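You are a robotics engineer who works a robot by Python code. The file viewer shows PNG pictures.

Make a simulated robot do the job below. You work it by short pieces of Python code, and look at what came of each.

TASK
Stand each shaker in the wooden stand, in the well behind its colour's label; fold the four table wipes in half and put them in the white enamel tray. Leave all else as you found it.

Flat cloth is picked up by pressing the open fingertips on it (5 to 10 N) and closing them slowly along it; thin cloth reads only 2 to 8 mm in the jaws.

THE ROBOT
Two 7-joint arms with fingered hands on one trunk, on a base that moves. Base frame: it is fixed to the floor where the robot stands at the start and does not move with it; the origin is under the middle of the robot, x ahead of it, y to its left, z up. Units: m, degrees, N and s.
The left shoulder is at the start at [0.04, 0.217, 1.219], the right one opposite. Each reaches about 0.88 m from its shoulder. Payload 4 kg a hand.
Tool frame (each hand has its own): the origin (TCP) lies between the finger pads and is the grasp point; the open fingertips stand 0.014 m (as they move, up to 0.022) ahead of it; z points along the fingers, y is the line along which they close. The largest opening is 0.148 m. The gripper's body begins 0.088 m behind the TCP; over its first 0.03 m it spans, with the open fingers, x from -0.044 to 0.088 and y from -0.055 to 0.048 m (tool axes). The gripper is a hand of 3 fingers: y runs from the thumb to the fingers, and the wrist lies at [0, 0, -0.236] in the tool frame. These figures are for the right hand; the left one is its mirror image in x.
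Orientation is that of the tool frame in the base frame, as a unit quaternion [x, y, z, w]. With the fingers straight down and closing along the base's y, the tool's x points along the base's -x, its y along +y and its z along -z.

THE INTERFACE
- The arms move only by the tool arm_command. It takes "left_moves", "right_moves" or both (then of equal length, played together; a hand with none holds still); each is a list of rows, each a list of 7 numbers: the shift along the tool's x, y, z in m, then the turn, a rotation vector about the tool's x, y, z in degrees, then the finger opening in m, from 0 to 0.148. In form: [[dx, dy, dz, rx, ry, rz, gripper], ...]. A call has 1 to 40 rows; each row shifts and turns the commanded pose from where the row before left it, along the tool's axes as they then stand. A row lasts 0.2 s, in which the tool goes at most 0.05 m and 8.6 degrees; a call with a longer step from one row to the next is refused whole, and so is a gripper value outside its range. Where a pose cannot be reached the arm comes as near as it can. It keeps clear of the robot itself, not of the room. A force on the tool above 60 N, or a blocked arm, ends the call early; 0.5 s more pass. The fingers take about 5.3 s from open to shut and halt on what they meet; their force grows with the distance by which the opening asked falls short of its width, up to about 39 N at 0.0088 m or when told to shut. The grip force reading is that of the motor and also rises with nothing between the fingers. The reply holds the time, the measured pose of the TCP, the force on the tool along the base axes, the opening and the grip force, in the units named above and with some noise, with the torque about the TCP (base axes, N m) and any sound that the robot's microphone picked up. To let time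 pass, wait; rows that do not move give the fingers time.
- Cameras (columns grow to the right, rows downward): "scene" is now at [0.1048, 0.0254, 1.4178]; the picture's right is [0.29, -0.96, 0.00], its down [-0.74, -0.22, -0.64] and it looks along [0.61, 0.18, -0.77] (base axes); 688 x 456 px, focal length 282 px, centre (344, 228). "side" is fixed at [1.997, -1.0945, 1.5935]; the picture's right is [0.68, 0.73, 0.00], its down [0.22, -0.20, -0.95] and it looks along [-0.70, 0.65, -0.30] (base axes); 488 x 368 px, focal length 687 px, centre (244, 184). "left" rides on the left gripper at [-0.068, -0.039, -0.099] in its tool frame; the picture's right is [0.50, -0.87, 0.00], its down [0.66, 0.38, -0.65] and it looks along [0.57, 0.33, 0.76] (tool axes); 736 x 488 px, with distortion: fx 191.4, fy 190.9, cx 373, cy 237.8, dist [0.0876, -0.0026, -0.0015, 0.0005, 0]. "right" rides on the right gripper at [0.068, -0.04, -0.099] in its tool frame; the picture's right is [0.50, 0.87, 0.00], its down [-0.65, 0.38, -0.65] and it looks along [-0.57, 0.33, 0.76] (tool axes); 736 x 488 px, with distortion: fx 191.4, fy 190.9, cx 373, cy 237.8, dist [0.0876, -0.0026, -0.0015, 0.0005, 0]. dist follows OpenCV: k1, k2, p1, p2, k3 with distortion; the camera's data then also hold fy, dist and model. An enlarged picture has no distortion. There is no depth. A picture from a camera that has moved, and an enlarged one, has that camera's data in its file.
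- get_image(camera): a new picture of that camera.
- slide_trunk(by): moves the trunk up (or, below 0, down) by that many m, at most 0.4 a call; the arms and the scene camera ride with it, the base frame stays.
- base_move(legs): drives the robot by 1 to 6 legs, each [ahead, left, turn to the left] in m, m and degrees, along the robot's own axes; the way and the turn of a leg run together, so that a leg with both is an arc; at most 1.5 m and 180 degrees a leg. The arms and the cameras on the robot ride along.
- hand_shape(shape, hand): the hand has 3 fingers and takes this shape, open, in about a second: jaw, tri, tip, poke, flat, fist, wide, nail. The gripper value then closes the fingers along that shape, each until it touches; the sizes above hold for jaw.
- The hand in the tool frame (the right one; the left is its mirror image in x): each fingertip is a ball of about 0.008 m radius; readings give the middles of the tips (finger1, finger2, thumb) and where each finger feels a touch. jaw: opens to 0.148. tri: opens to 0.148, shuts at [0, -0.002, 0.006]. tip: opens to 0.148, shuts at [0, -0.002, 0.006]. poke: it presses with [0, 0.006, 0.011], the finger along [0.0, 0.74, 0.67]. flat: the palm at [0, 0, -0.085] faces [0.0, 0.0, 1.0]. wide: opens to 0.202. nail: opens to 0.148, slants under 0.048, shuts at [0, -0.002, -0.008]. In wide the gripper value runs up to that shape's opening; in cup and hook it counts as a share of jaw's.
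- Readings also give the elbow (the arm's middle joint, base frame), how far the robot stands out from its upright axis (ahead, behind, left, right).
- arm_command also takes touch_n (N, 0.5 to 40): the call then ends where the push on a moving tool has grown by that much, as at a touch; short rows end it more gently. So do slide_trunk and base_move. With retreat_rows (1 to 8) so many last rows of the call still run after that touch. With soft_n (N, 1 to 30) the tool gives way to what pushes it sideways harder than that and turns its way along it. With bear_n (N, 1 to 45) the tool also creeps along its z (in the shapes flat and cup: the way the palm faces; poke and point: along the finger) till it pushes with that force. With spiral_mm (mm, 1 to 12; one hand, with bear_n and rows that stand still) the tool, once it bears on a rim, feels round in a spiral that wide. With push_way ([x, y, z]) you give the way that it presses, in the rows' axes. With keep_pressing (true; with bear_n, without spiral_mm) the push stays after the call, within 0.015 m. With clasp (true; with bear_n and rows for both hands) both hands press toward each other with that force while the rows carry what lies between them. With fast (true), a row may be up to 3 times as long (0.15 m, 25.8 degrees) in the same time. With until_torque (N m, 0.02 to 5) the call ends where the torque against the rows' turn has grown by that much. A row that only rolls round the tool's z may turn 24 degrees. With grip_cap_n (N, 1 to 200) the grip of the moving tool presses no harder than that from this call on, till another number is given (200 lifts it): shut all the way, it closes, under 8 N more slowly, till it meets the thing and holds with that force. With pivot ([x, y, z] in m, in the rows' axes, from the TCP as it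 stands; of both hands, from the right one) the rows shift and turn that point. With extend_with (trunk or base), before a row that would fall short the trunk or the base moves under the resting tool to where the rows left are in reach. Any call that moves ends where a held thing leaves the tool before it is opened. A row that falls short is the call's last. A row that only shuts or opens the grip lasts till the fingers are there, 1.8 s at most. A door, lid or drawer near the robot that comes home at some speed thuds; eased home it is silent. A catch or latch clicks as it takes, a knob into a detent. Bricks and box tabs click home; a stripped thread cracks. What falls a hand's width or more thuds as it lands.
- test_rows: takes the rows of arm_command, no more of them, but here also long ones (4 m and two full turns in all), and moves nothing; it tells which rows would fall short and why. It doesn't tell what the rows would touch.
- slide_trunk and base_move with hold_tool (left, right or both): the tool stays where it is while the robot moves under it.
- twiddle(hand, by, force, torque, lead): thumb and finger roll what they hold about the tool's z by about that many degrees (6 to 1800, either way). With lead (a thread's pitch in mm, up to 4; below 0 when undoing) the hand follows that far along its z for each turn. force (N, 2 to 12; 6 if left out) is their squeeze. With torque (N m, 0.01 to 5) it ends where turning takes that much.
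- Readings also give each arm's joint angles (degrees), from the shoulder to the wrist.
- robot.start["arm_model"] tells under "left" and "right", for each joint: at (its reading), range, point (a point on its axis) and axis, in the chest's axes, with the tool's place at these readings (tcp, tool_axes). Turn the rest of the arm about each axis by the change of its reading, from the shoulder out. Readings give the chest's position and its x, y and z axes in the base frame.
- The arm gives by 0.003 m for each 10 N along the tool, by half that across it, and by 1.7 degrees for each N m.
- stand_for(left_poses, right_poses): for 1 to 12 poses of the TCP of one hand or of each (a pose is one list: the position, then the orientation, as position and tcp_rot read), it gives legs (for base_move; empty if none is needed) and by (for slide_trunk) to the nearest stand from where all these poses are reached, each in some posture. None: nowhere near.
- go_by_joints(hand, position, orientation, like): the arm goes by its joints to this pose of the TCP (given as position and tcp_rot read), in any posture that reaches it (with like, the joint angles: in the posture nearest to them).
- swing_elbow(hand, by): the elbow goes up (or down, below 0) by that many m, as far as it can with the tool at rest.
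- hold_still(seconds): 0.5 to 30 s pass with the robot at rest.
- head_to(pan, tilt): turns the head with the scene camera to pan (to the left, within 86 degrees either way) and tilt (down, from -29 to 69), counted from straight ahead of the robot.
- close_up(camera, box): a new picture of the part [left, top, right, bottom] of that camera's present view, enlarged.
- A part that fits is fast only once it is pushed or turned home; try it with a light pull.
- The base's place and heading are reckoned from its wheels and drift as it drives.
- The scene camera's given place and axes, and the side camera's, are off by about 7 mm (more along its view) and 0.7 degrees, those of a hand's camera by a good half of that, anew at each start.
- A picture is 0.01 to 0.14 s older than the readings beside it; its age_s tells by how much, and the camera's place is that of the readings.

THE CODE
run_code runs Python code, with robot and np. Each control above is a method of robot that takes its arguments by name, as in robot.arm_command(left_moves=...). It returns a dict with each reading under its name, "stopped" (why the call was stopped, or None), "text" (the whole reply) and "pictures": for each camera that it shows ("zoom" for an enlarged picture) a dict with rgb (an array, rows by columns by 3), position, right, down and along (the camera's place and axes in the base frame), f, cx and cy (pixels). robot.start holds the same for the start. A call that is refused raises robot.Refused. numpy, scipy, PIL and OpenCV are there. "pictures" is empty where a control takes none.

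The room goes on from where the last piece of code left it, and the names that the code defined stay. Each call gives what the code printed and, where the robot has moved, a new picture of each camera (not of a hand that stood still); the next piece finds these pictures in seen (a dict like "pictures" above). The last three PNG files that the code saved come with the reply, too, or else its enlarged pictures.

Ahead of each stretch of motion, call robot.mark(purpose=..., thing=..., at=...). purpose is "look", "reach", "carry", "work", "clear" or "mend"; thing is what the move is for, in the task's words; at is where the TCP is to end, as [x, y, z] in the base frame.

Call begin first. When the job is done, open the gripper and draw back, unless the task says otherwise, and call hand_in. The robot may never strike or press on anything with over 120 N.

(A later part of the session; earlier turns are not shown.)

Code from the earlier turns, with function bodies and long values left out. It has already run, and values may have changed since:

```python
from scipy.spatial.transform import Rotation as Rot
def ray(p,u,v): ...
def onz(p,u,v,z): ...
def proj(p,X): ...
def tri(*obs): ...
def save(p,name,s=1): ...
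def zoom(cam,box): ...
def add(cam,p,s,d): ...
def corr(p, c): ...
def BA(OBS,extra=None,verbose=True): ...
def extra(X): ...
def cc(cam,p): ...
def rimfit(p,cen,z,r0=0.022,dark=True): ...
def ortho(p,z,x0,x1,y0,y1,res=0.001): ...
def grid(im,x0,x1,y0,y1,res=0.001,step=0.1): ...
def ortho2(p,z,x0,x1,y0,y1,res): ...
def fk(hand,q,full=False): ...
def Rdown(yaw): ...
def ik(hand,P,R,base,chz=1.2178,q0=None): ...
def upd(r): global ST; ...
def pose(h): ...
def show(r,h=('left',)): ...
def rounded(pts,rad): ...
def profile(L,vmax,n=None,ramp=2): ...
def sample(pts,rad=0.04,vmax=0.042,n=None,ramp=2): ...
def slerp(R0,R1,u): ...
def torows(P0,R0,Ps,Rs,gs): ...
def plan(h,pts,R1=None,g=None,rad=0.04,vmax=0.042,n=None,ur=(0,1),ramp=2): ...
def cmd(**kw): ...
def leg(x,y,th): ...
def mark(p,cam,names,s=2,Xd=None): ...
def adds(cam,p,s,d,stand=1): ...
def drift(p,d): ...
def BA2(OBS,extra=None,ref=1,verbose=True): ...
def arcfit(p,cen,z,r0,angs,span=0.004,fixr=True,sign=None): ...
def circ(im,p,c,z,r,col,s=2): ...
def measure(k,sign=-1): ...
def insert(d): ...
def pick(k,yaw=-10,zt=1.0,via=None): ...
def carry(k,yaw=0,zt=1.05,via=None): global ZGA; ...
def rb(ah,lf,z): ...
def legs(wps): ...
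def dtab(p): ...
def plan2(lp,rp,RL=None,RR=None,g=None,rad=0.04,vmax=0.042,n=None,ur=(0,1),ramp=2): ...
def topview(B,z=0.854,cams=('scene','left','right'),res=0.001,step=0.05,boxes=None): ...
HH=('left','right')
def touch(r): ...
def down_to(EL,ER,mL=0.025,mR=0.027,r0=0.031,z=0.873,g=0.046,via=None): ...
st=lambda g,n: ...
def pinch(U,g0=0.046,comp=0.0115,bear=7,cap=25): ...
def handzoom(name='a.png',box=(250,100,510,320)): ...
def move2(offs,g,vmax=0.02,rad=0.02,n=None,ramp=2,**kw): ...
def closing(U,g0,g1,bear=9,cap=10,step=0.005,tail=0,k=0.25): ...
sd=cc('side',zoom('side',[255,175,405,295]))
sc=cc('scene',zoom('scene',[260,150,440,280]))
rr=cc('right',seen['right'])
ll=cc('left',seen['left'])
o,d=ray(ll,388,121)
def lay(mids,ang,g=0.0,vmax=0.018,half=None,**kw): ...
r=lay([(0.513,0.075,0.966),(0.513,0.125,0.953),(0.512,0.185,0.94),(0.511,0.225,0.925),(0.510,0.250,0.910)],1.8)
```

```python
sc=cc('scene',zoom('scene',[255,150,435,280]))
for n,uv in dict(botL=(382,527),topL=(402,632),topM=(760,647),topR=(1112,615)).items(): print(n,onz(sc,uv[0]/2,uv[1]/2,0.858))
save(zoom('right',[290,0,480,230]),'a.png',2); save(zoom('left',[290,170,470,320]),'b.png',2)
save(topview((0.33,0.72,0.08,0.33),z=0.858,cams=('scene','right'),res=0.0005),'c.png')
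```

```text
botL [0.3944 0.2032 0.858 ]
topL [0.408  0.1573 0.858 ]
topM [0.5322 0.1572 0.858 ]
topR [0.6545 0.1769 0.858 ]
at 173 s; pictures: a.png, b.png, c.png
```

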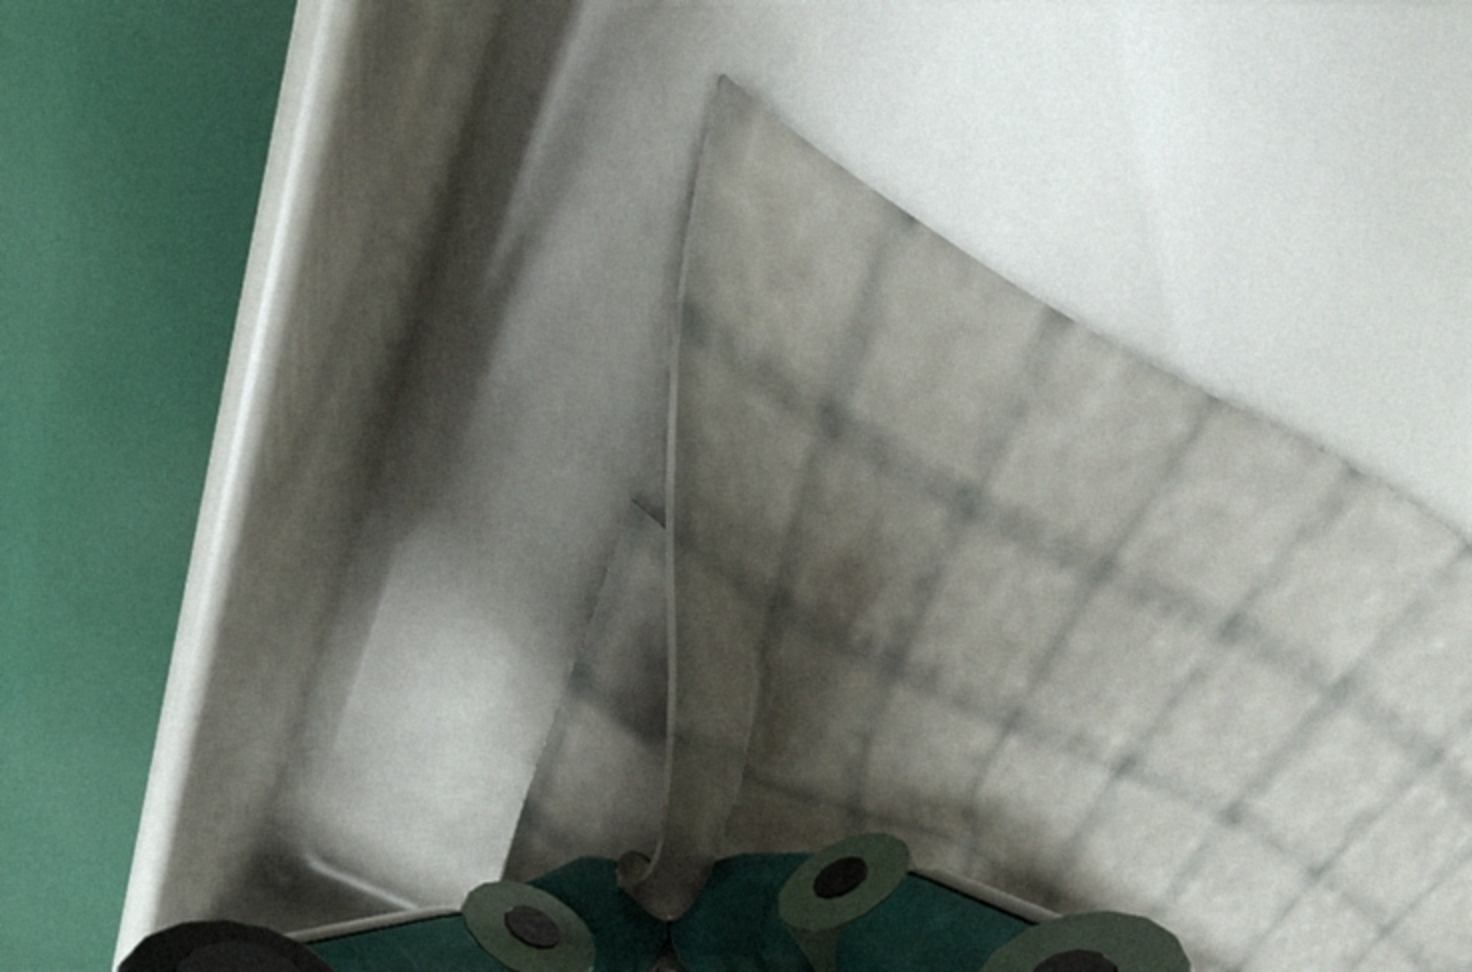

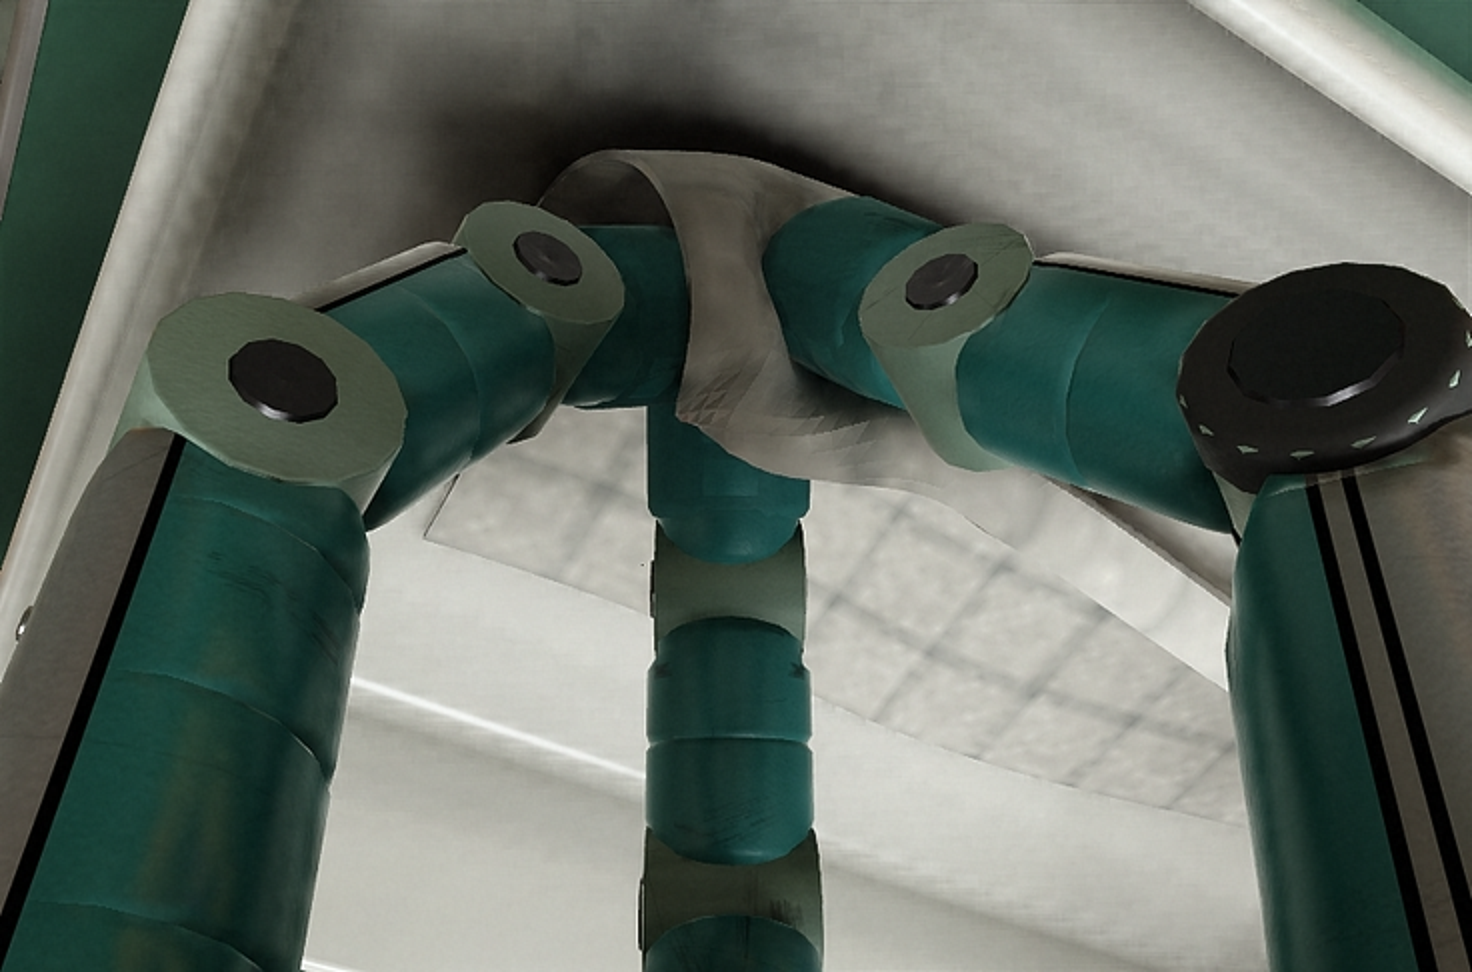

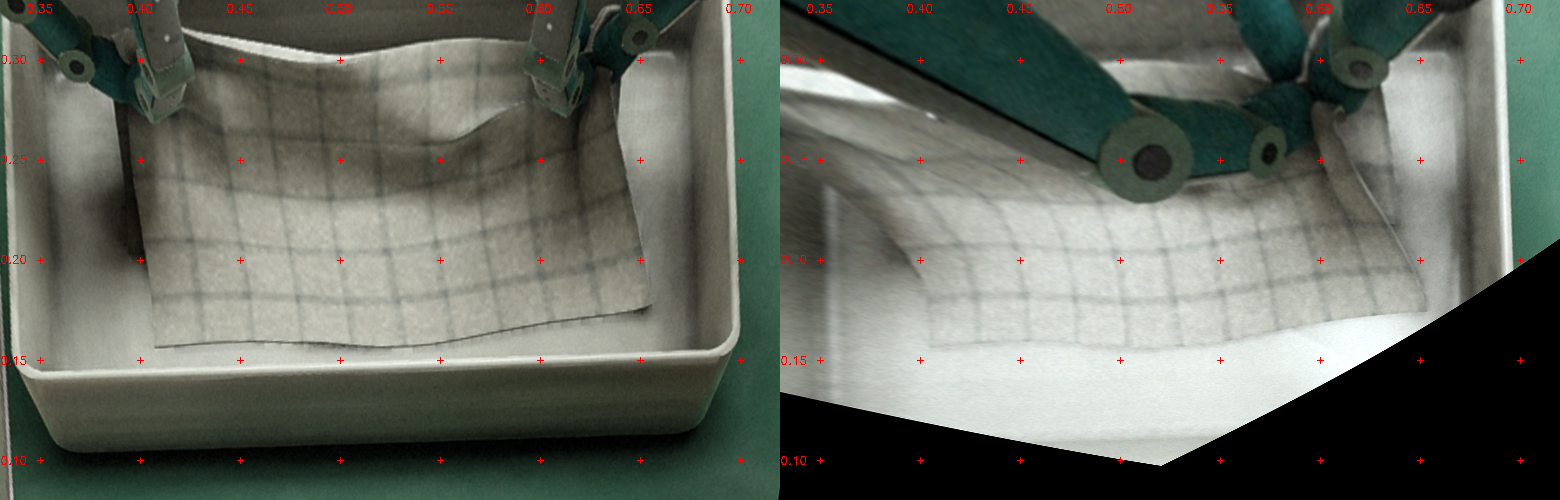

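```python
def Rt(yaw,ang,tilt):
    u=np.array([np.cos(np.radians(ang)),np.sin(np.radians(ang)),0])
    return Rot.from_rotvec(u*np.radians(tilt)).as_matrix()@Rdown(ang+yaw)
print(Rt(150,1.8,35)[:,2])
def lay(mids,ang,tilt=(0,0),g=0.0,vmax=0.018,half=None,ur=(0,1),test=False,n=None,**kw):
    PLc,_=pose('left');PRc,_=pose('right'); hw=half or np.linalg.norm((PRc-PLc)[:2])/2
    u=np.array([np.cos(np.radians(ang)),np.sin(np.radians(ang)),0])
    a,b=plan2([np.array(m)-u*hw for m in mids],[np.array(m)+u*hw for m in mids],Rt(150,ang,tilt[0]),Rt(90,ang,tilt[1]),g=g,rad=0.03,vmax=vmax,ramp=2,ur=ur,n=n)
    t=robot.test_rows(left_moves=a,right_moves=b)['text']
    if test or not t.startswith('every'): print(len(a),t); return None
    r=cmd(left_moves=a,right_moves=b,**kw); show(r,HH); touch(r); return r
robot.mark(purpose='mend',thing='white wipe',at=[0.405,0.28,1.03])
r=lay([(0.510,0.25,0.97),(0.509,0.27,1.03)],1.8,tilt=(35,35),ur=(0.15,1),vmax=0.016)
handzoom(box=(180,20,580,360)); save(zoom('side',[170,130,330,250]),'b.png',2); save(zoom('scene',[255,120,435,260]),'c.png',2)
```

```text
[-0.018   0.5733 -0.8192]
t=175.6 stopped=None base=[0.5329, -0.3343, 92.6]
 left P=[0.4064 0.2663 1.0303] yaw=156.5 z=[-0.016  0.571 -0.821] F=[0.0, -0.1, -2.3] M=[0.23, -0.01, -0.05] w=0.0117 gf=9.8 q=[99.8, 27.5, -102.0, 106.2, -145.1, 88.5, 28.4] el=[0.154, 0.024, 1.269]
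 right P=[0.6114 0.2731 1.0302] yaw=91.6 z=[-0.017  0.571 -0.821] F=[-0.4, 2.3, 0.5] M=[-0.37, 0.01, -0.02] w=0.0109 gf=9.9 q=[89.6, 29.8, -87.8, 107.5, -156.2, 102.8, 137.6] el=[0.884, 0.057, 1.217]
['left_fingertips: [[-0.0055, 0.0037, 0.0033], [0.0045, 0.0023, 0.0027], [0.0, -0.0124, 0.004]]', 'right_fingertips: [[0.0084, 0.0049, 0.0032], [-0.0073, 0.0049, 0.0035], [-0.0002, -0.0089, 0.0039]]']
at 176 s; pictures: scene, right, left, side, a.png, b.png, c.png
```

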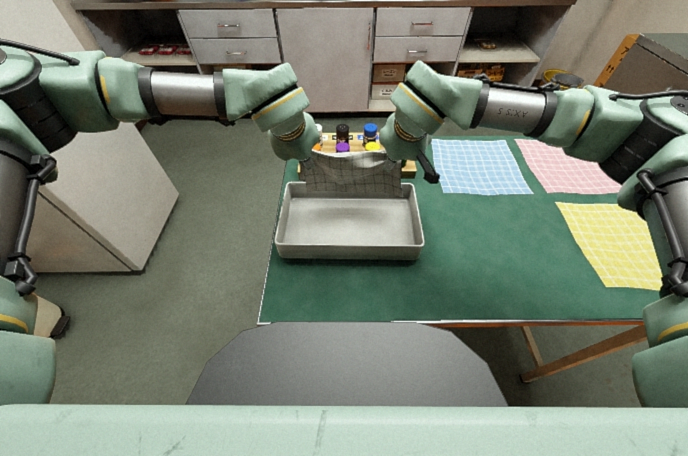

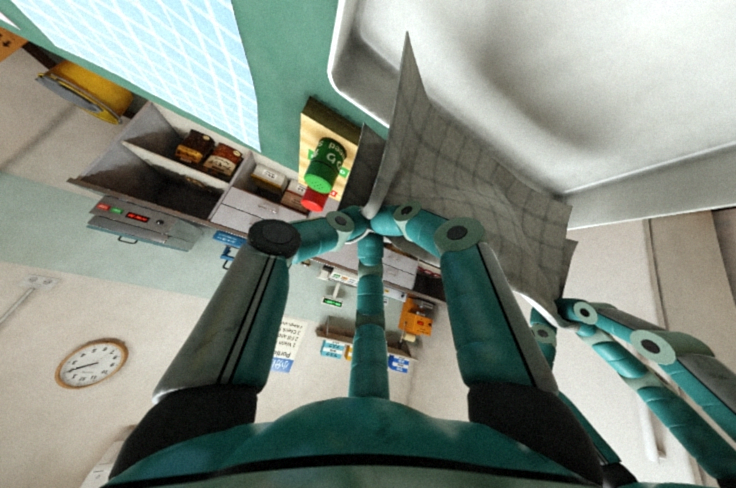

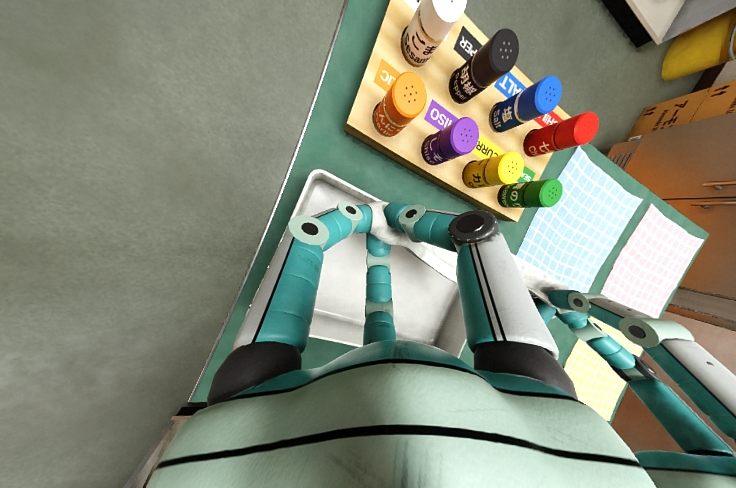

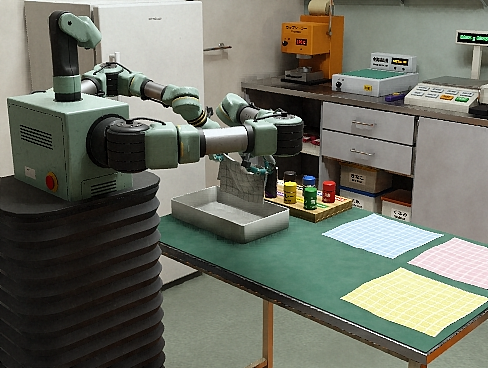

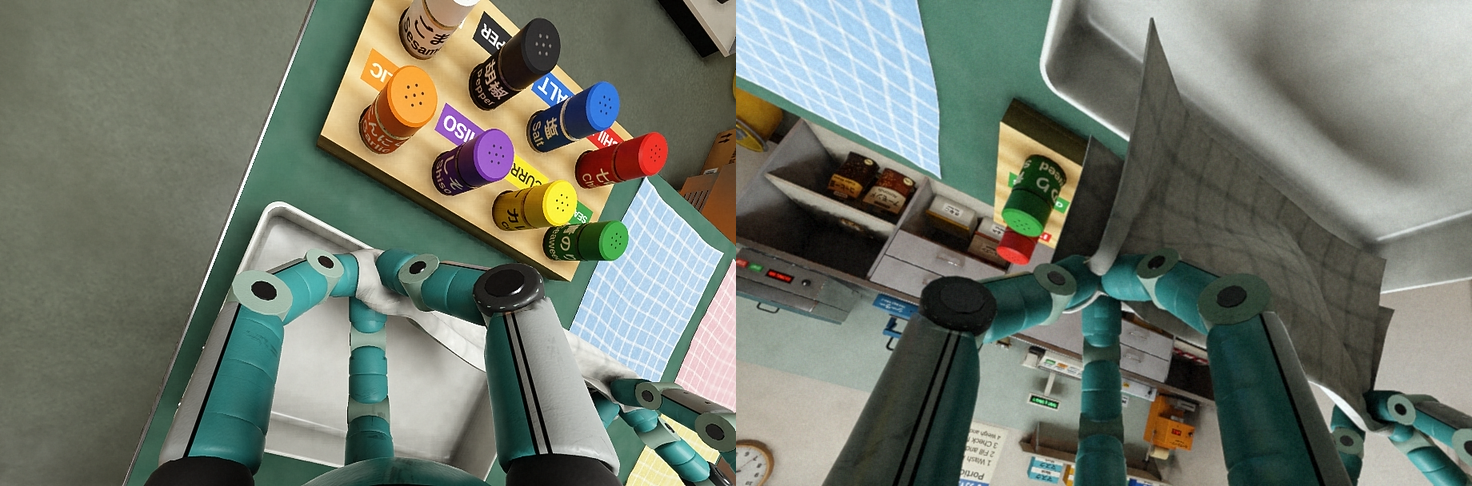

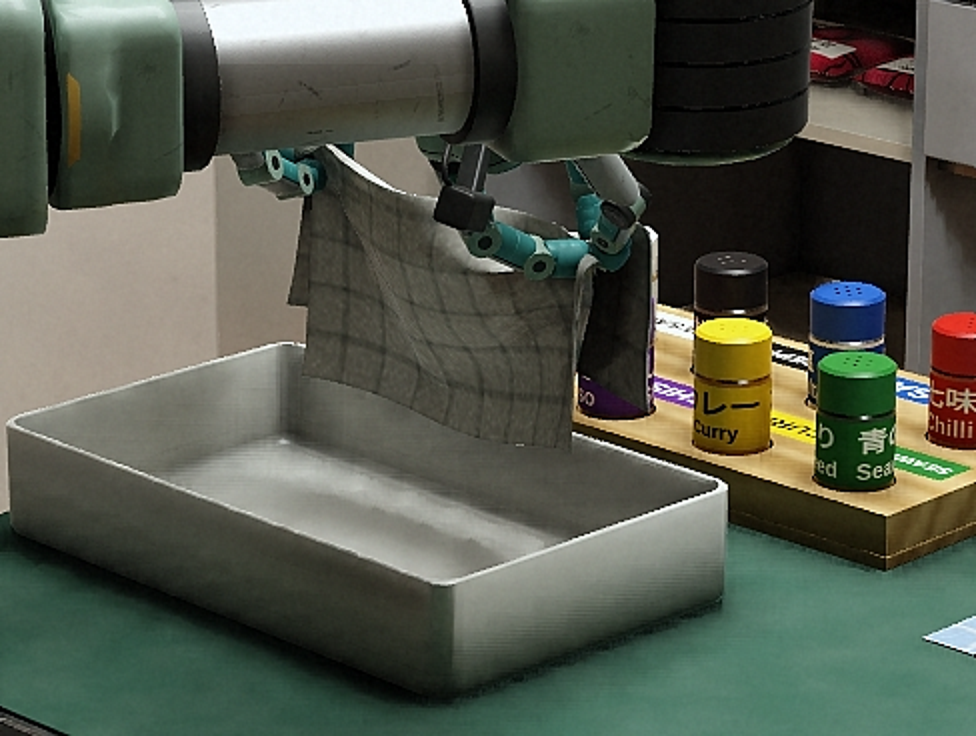

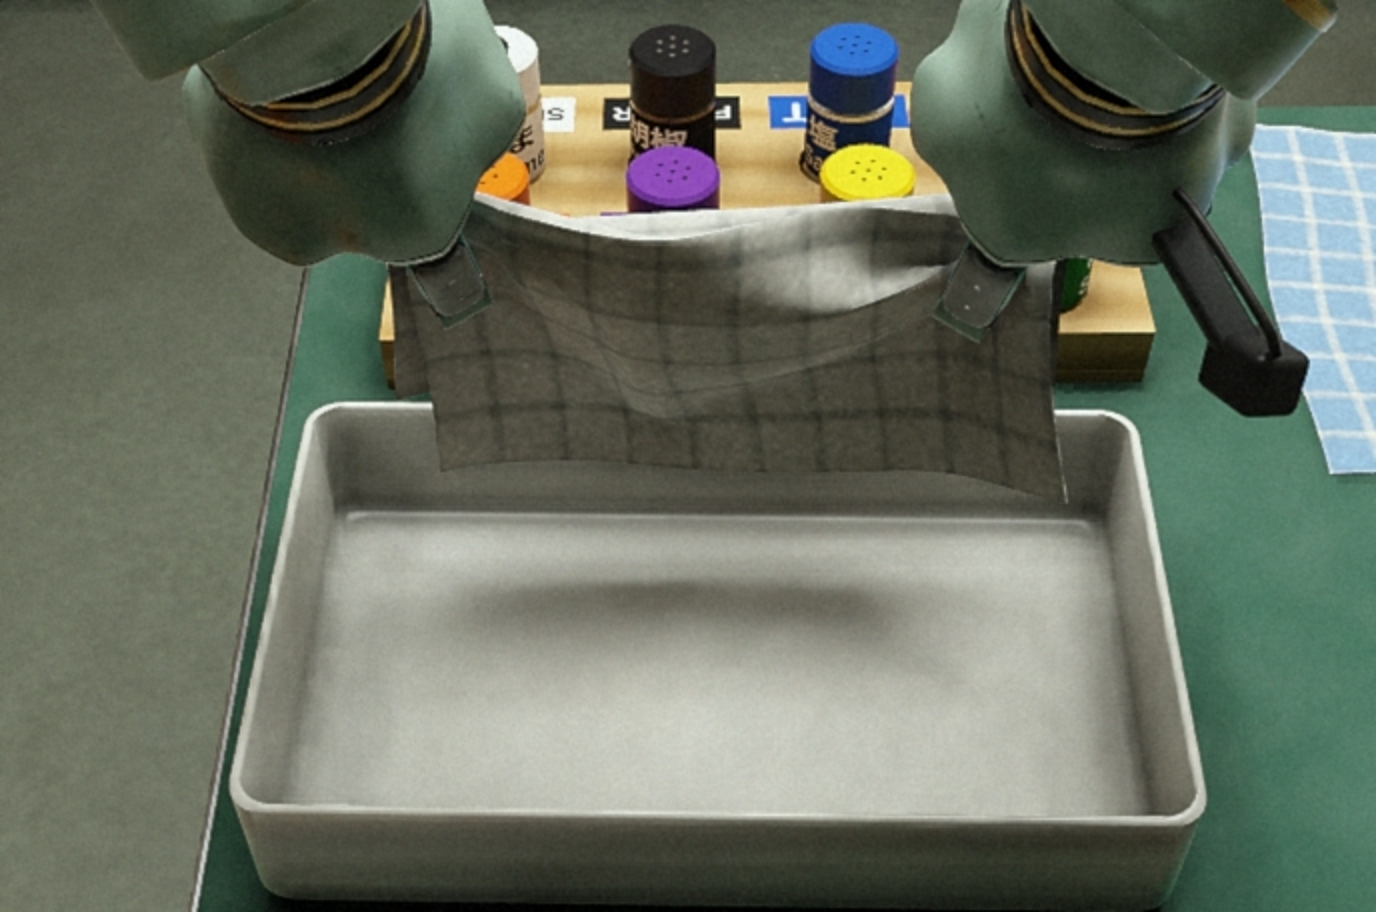

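```python
r=lay([(0.507,0.35,1.028),(0.507,0.35,0.985),(0.508,0.30,0.958),(0.510,0.245,0.94),(0.511,0.198,0.922)],1.8,tilt=(33,33),vmax=0.018)
handzoom(box=(180,20,580,360)); save(zoom('side',[150,160,310,270]),'b.png',2); save(topview((0.33,0.72,0.08,0.36),z=0.858,cams=('scene','left'),res=0.0005),'c.png')
```

```text
t=180.6 stopped=None base=[0.5329, -0.3343, 92.6]
 left P=[0.4081 0.1948 0.9218] yaw=155.9 z=[-0.015  0.544 -0.839] F=[-1.2, 0.1, -2.3] M=[0.19, -0.17, -0.16] w=0.0117 gf=9.8 q=[89.1, 28.6, -107.9, 118.2, -161.2, 91.7, 41.6] el=[0.147, 0.024, 1.202]
 right P=[0.6144 0.2022 0.9218] yaw=91.9 z=[-0.011  0.542 -0.84 ] F=[-1.4, 2.4, 1.2] M=[-0.45, -0.11, -0.1] w=0.0109 gf=9.9 q=[86.3, 30.3, -104.3, 119.1, -163.9, 96.6, 158.6] el=[0.889, 0.054, 1.188]
['left_fingertips: [[-0.0055, 0.0037, 0.0033], [0.0045, 0.0023, 0.0027], [0.0, -0.0124, 0.004]]', 'right_fingertips: [[0.0084, 0.0049, 0.0032], [-0.0073, 0.0049, 0.0035], [-0.0002, -0.0089, 0.0039]]']
at 181 s; pictures: scene, right, left, side, a.png, b.png, c.png
```

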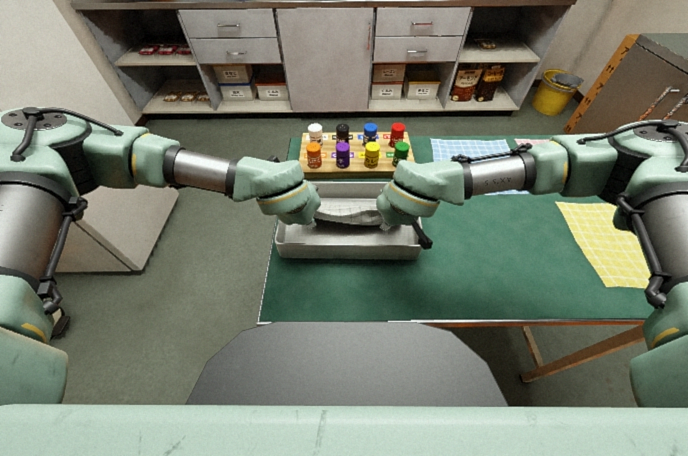

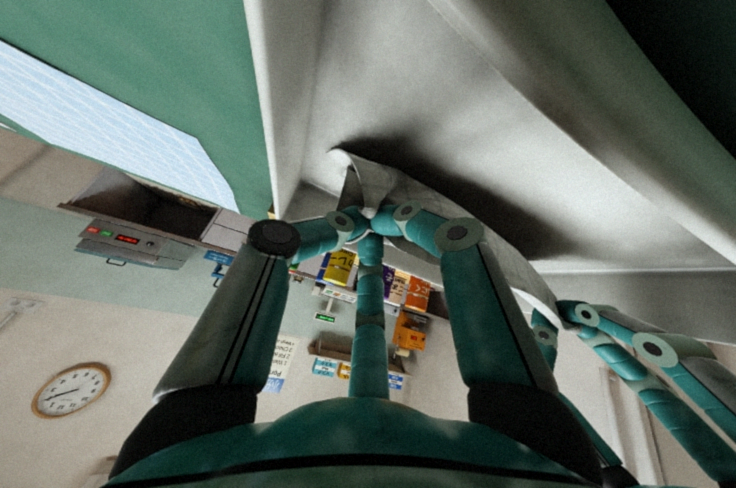

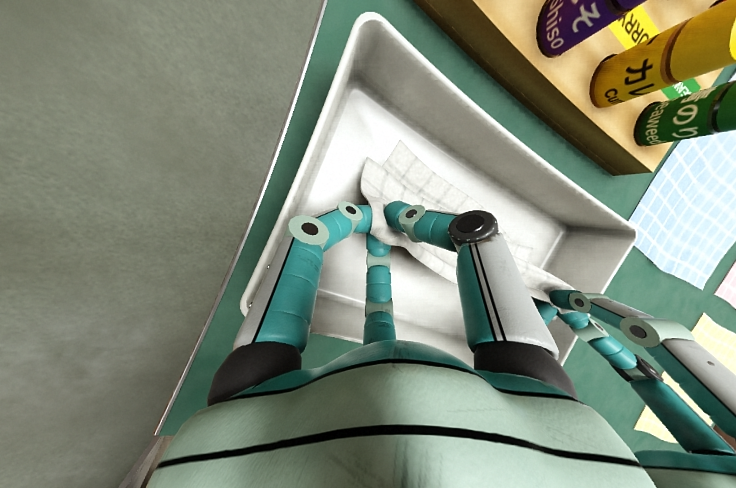

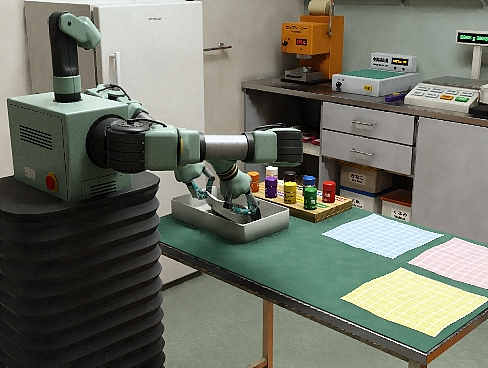

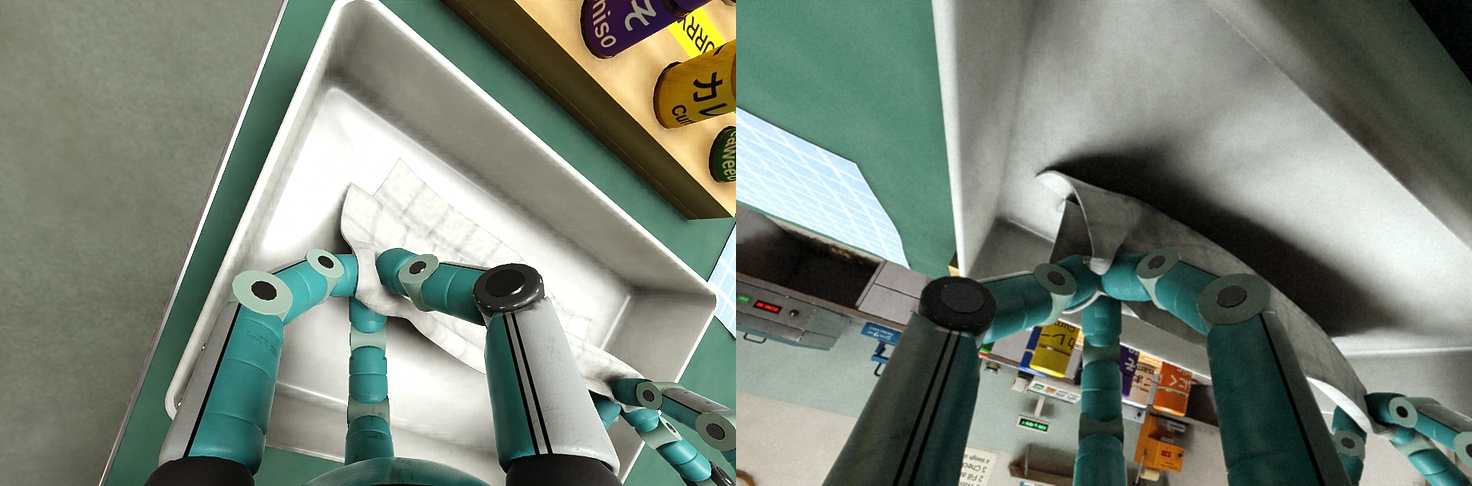

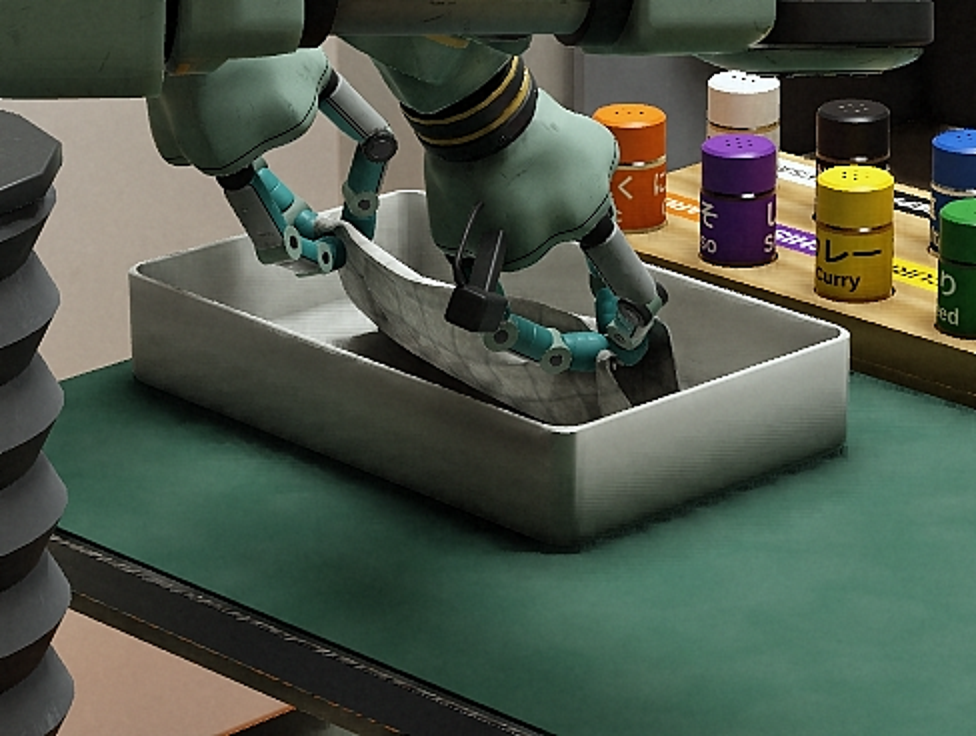

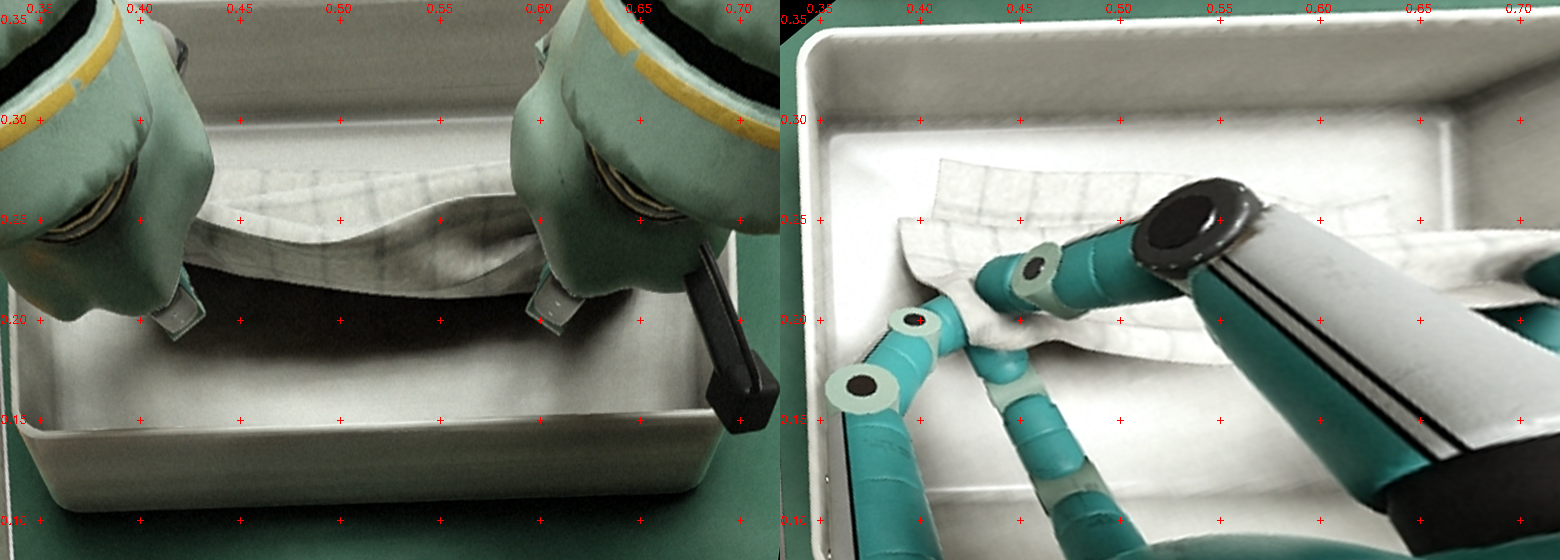

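```python
r=lay([(0.513,0.192,0.901)],1.8,tilt=(12,20),vmax=0.01,half=0.102)
handzoom(box=(180,20,580,360)); save(zoom('side',[150,160,310,270]),'b.png',2); save(topview((0.33,0.72,0.08,0.36),z=0.858,cams=('scene','left'),res=0.0005),'c.png')
```

```text
t=181.9 stopped=None base=[0.5329, -0.3343, 92.6]
 left P=[0.4113 0.1889 0.901 ] yaw=152.3 z=[-0.009  0.209 -0.978] F=[0.6, 0.3, -1.0] M=[-0.02, 0.09, 0.03] w=0.0117 gf=9.8 q=[88.1, 26.1, -102.8, 102.2, -133.1, 88.6, 22.8] el=[0.162, 0.031, 1.199]
 right P=[0.6146 0.1947 0.9011] yaw=92.3 z=[-0.014  0.346 -0.938] F=[0.2, 2.1, 1.4] M=[-0.4, 0.07, 0.03] w=0.0109 gf=10.2 q=[84.4, 30.1, -100.2, 111.0, -148.0, 93.0, 149.0] el=[0.887, 0.054, 1.18]
['left_fingertips: [[-0.0055, 0.0037, 0.0033], [0.0045, 0.0023, 0.0027], [0.0, -0.0124, 0.004]]', 'right_fingertips: [[0.0084, 0.0049, 0.0032], [-0.0073, 0.0049, 0.0035], [-0.0002, -0.0089, 0.0039]]']
at 182 s; pictures: scene, right, left, side, a.png, b.png, c.png
```

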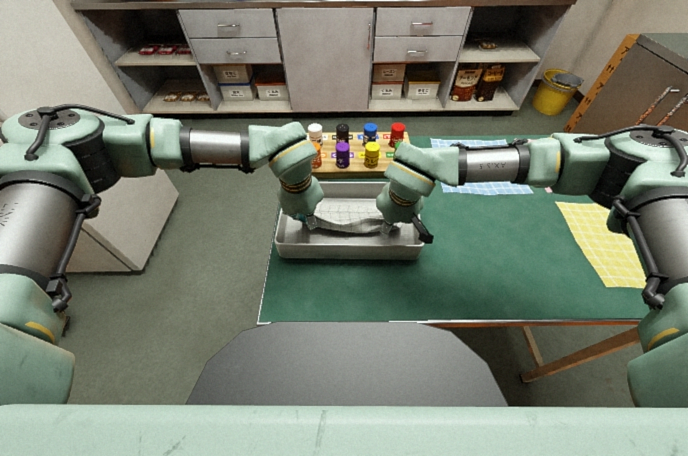

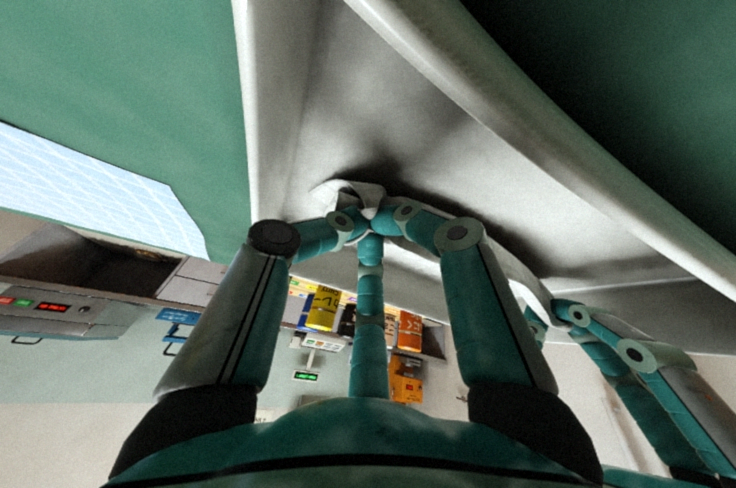

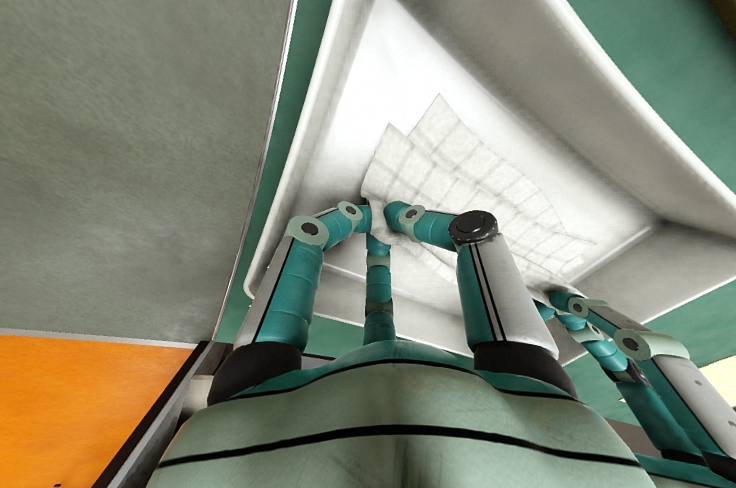

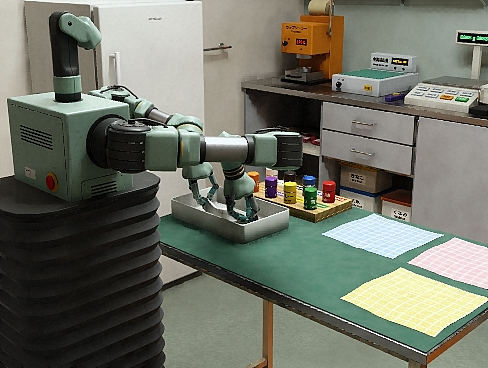

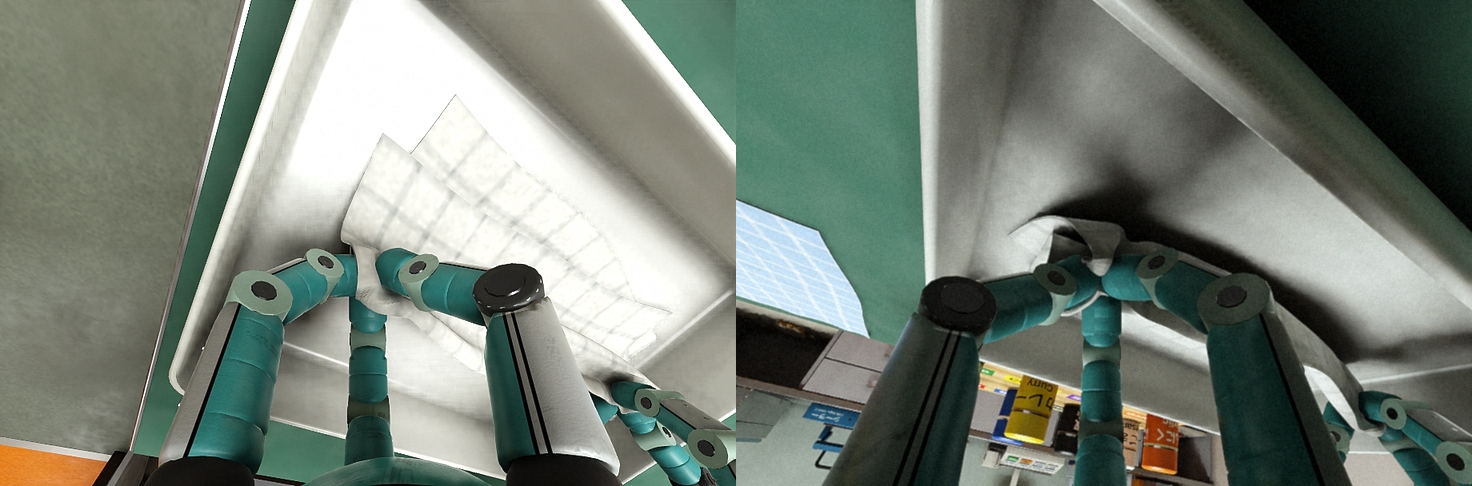

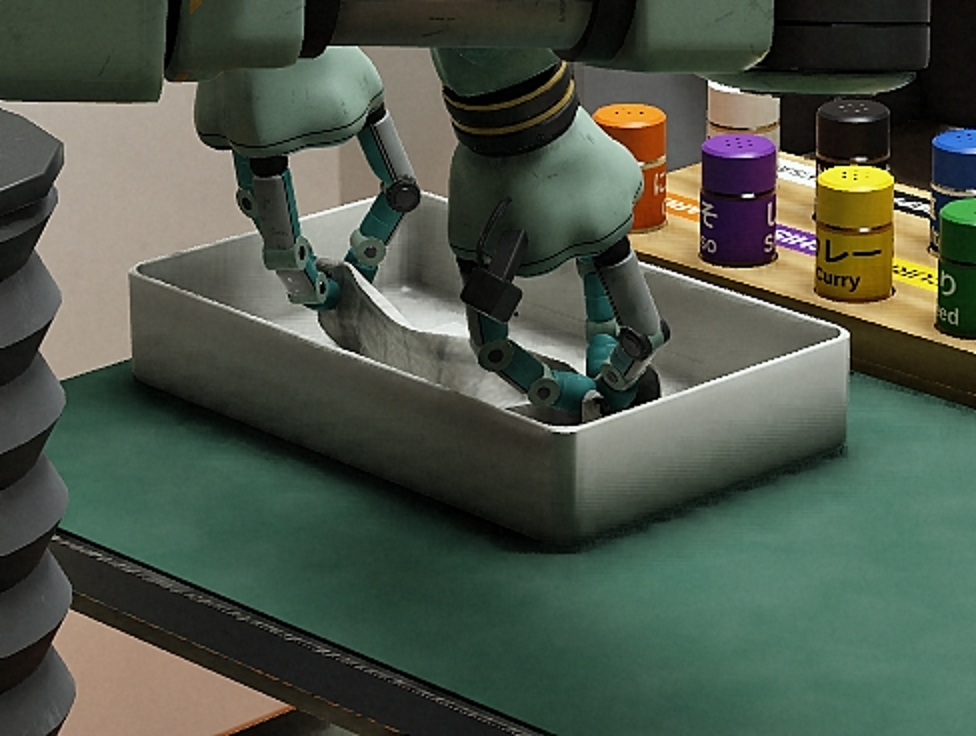

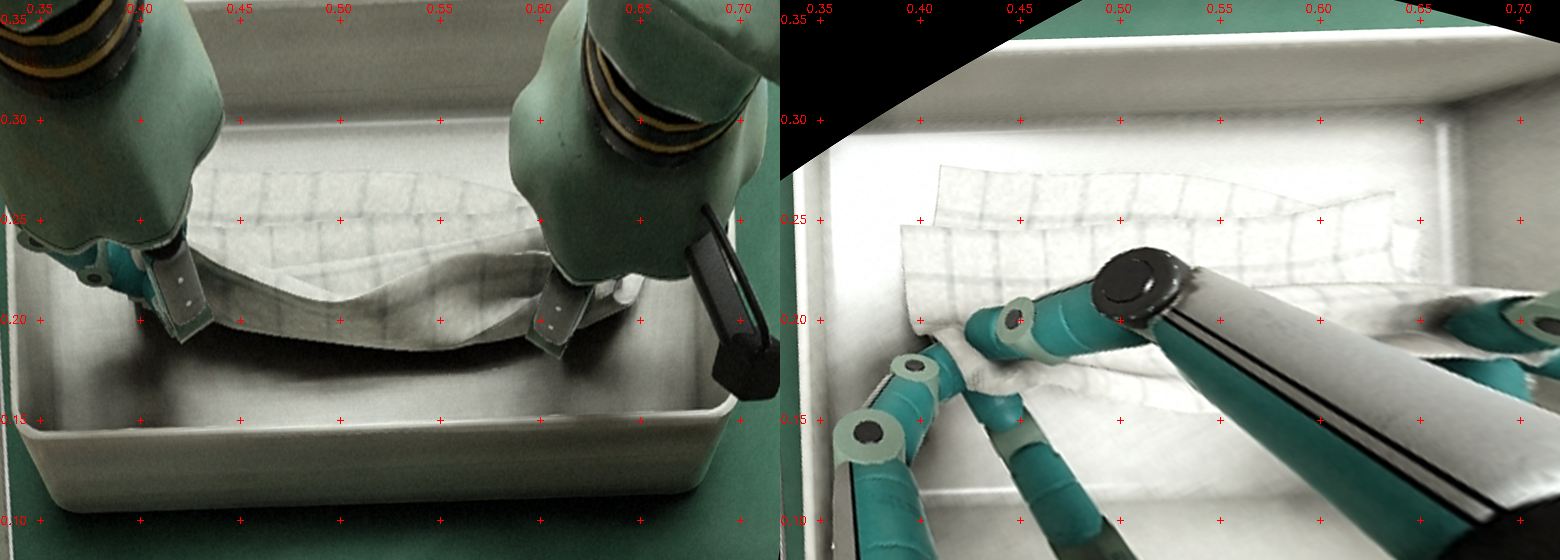

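```python
r=lay([(0.5135,0.177,0.901)],1.8,tilt=(10,10),vmax=0.006,half=0.102)
robot.mark(purpose='clear',thing='white wipe',at=[0.41,0.16,1.0])
r=cmd(left_moves=[[0,0,0,0,0,0,0.042]],right_moves=[[0,0,0,0,0,0,0.042]]); show(r,HH)
save(zoom('side',[150,160,310,270]),'b.png',2); handzoom(box=(180,20,580,360)); save(topview((0.33,0.72,0.08,0.36),z=0.858,cams=('scene','left'),res=0.0005),'c.png')
```

```text
t=183.2 stopped=None base=[0.5329, -0.3343, 92.6]
 left P=[0.4113 0.1739 0.9008] yaw=152.3 z=[-0.006  0.174 -0.985] F=[-0.8, 0.2, -1.2] M=[0.02, -0.12, -0.03] w=0.0117 gf=10.4 q=[88.2, 26.6, -102.7, 103.9, -131.8, 89.7, 23.1] el=[0.159, 0.03, 1.2]
 right P=[0.6156 0.1803 0.9005] yaw=91.7 z=[-0.008  0.172 -0.985] F=[-0.3, 1.8, 0.2] M=[-0.29, -0.01, -0.01] w=0.0109 gf=10.0 q=[84.7, 29.2, -97.9, 105.4, -136.0, 94.8, 141.3] el=[0.881, 0.056, 1.182]
['left_fingertips: [[-0.0055, 0.0037, 0.0033], [0.0045, 0.0023, 0.0027], [0.0, -0.0124, 0.004]]', 'right_fingertips: [[0.0084, 0.0049, 0.0032], [-0.0073, 0.0049, 0.0035], [-0.0002, -0.0089, 0.0039]]']
t=184.1 stopped=None base=[0.5329, -0.3343, 92.6]
 left P=[0.4113 0.1739 0.9008] yaw=152.2 z=[-0.006  0.172 -0.985] F=[-0.9, 0.0, -1.2] M=[0.04, -0.13, -0.04] w=0.041 gf=0.1 q=[88.2, 26.6, -102.7, 103.9, -131.8, 89.7, 23.1] el=[0.159, 0.03, 1.2]
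 right P=[0.6157 0.1804 0.9005] yaw=91.7 z=[-0.005  0.172 -0.985] F=[-0.3, 1.8, 0.4] M=[-0.29, -0.03, 0.0] w=0.0417 gf=0.0 q=[84.7, 29.2, -97.9, 105.4, -136.0, 94.8, 141.3] el=[0.881, 0.056, 1.182]
at 184 s; pictures: scene, right, left, side, b.png, a.png, c.png
```

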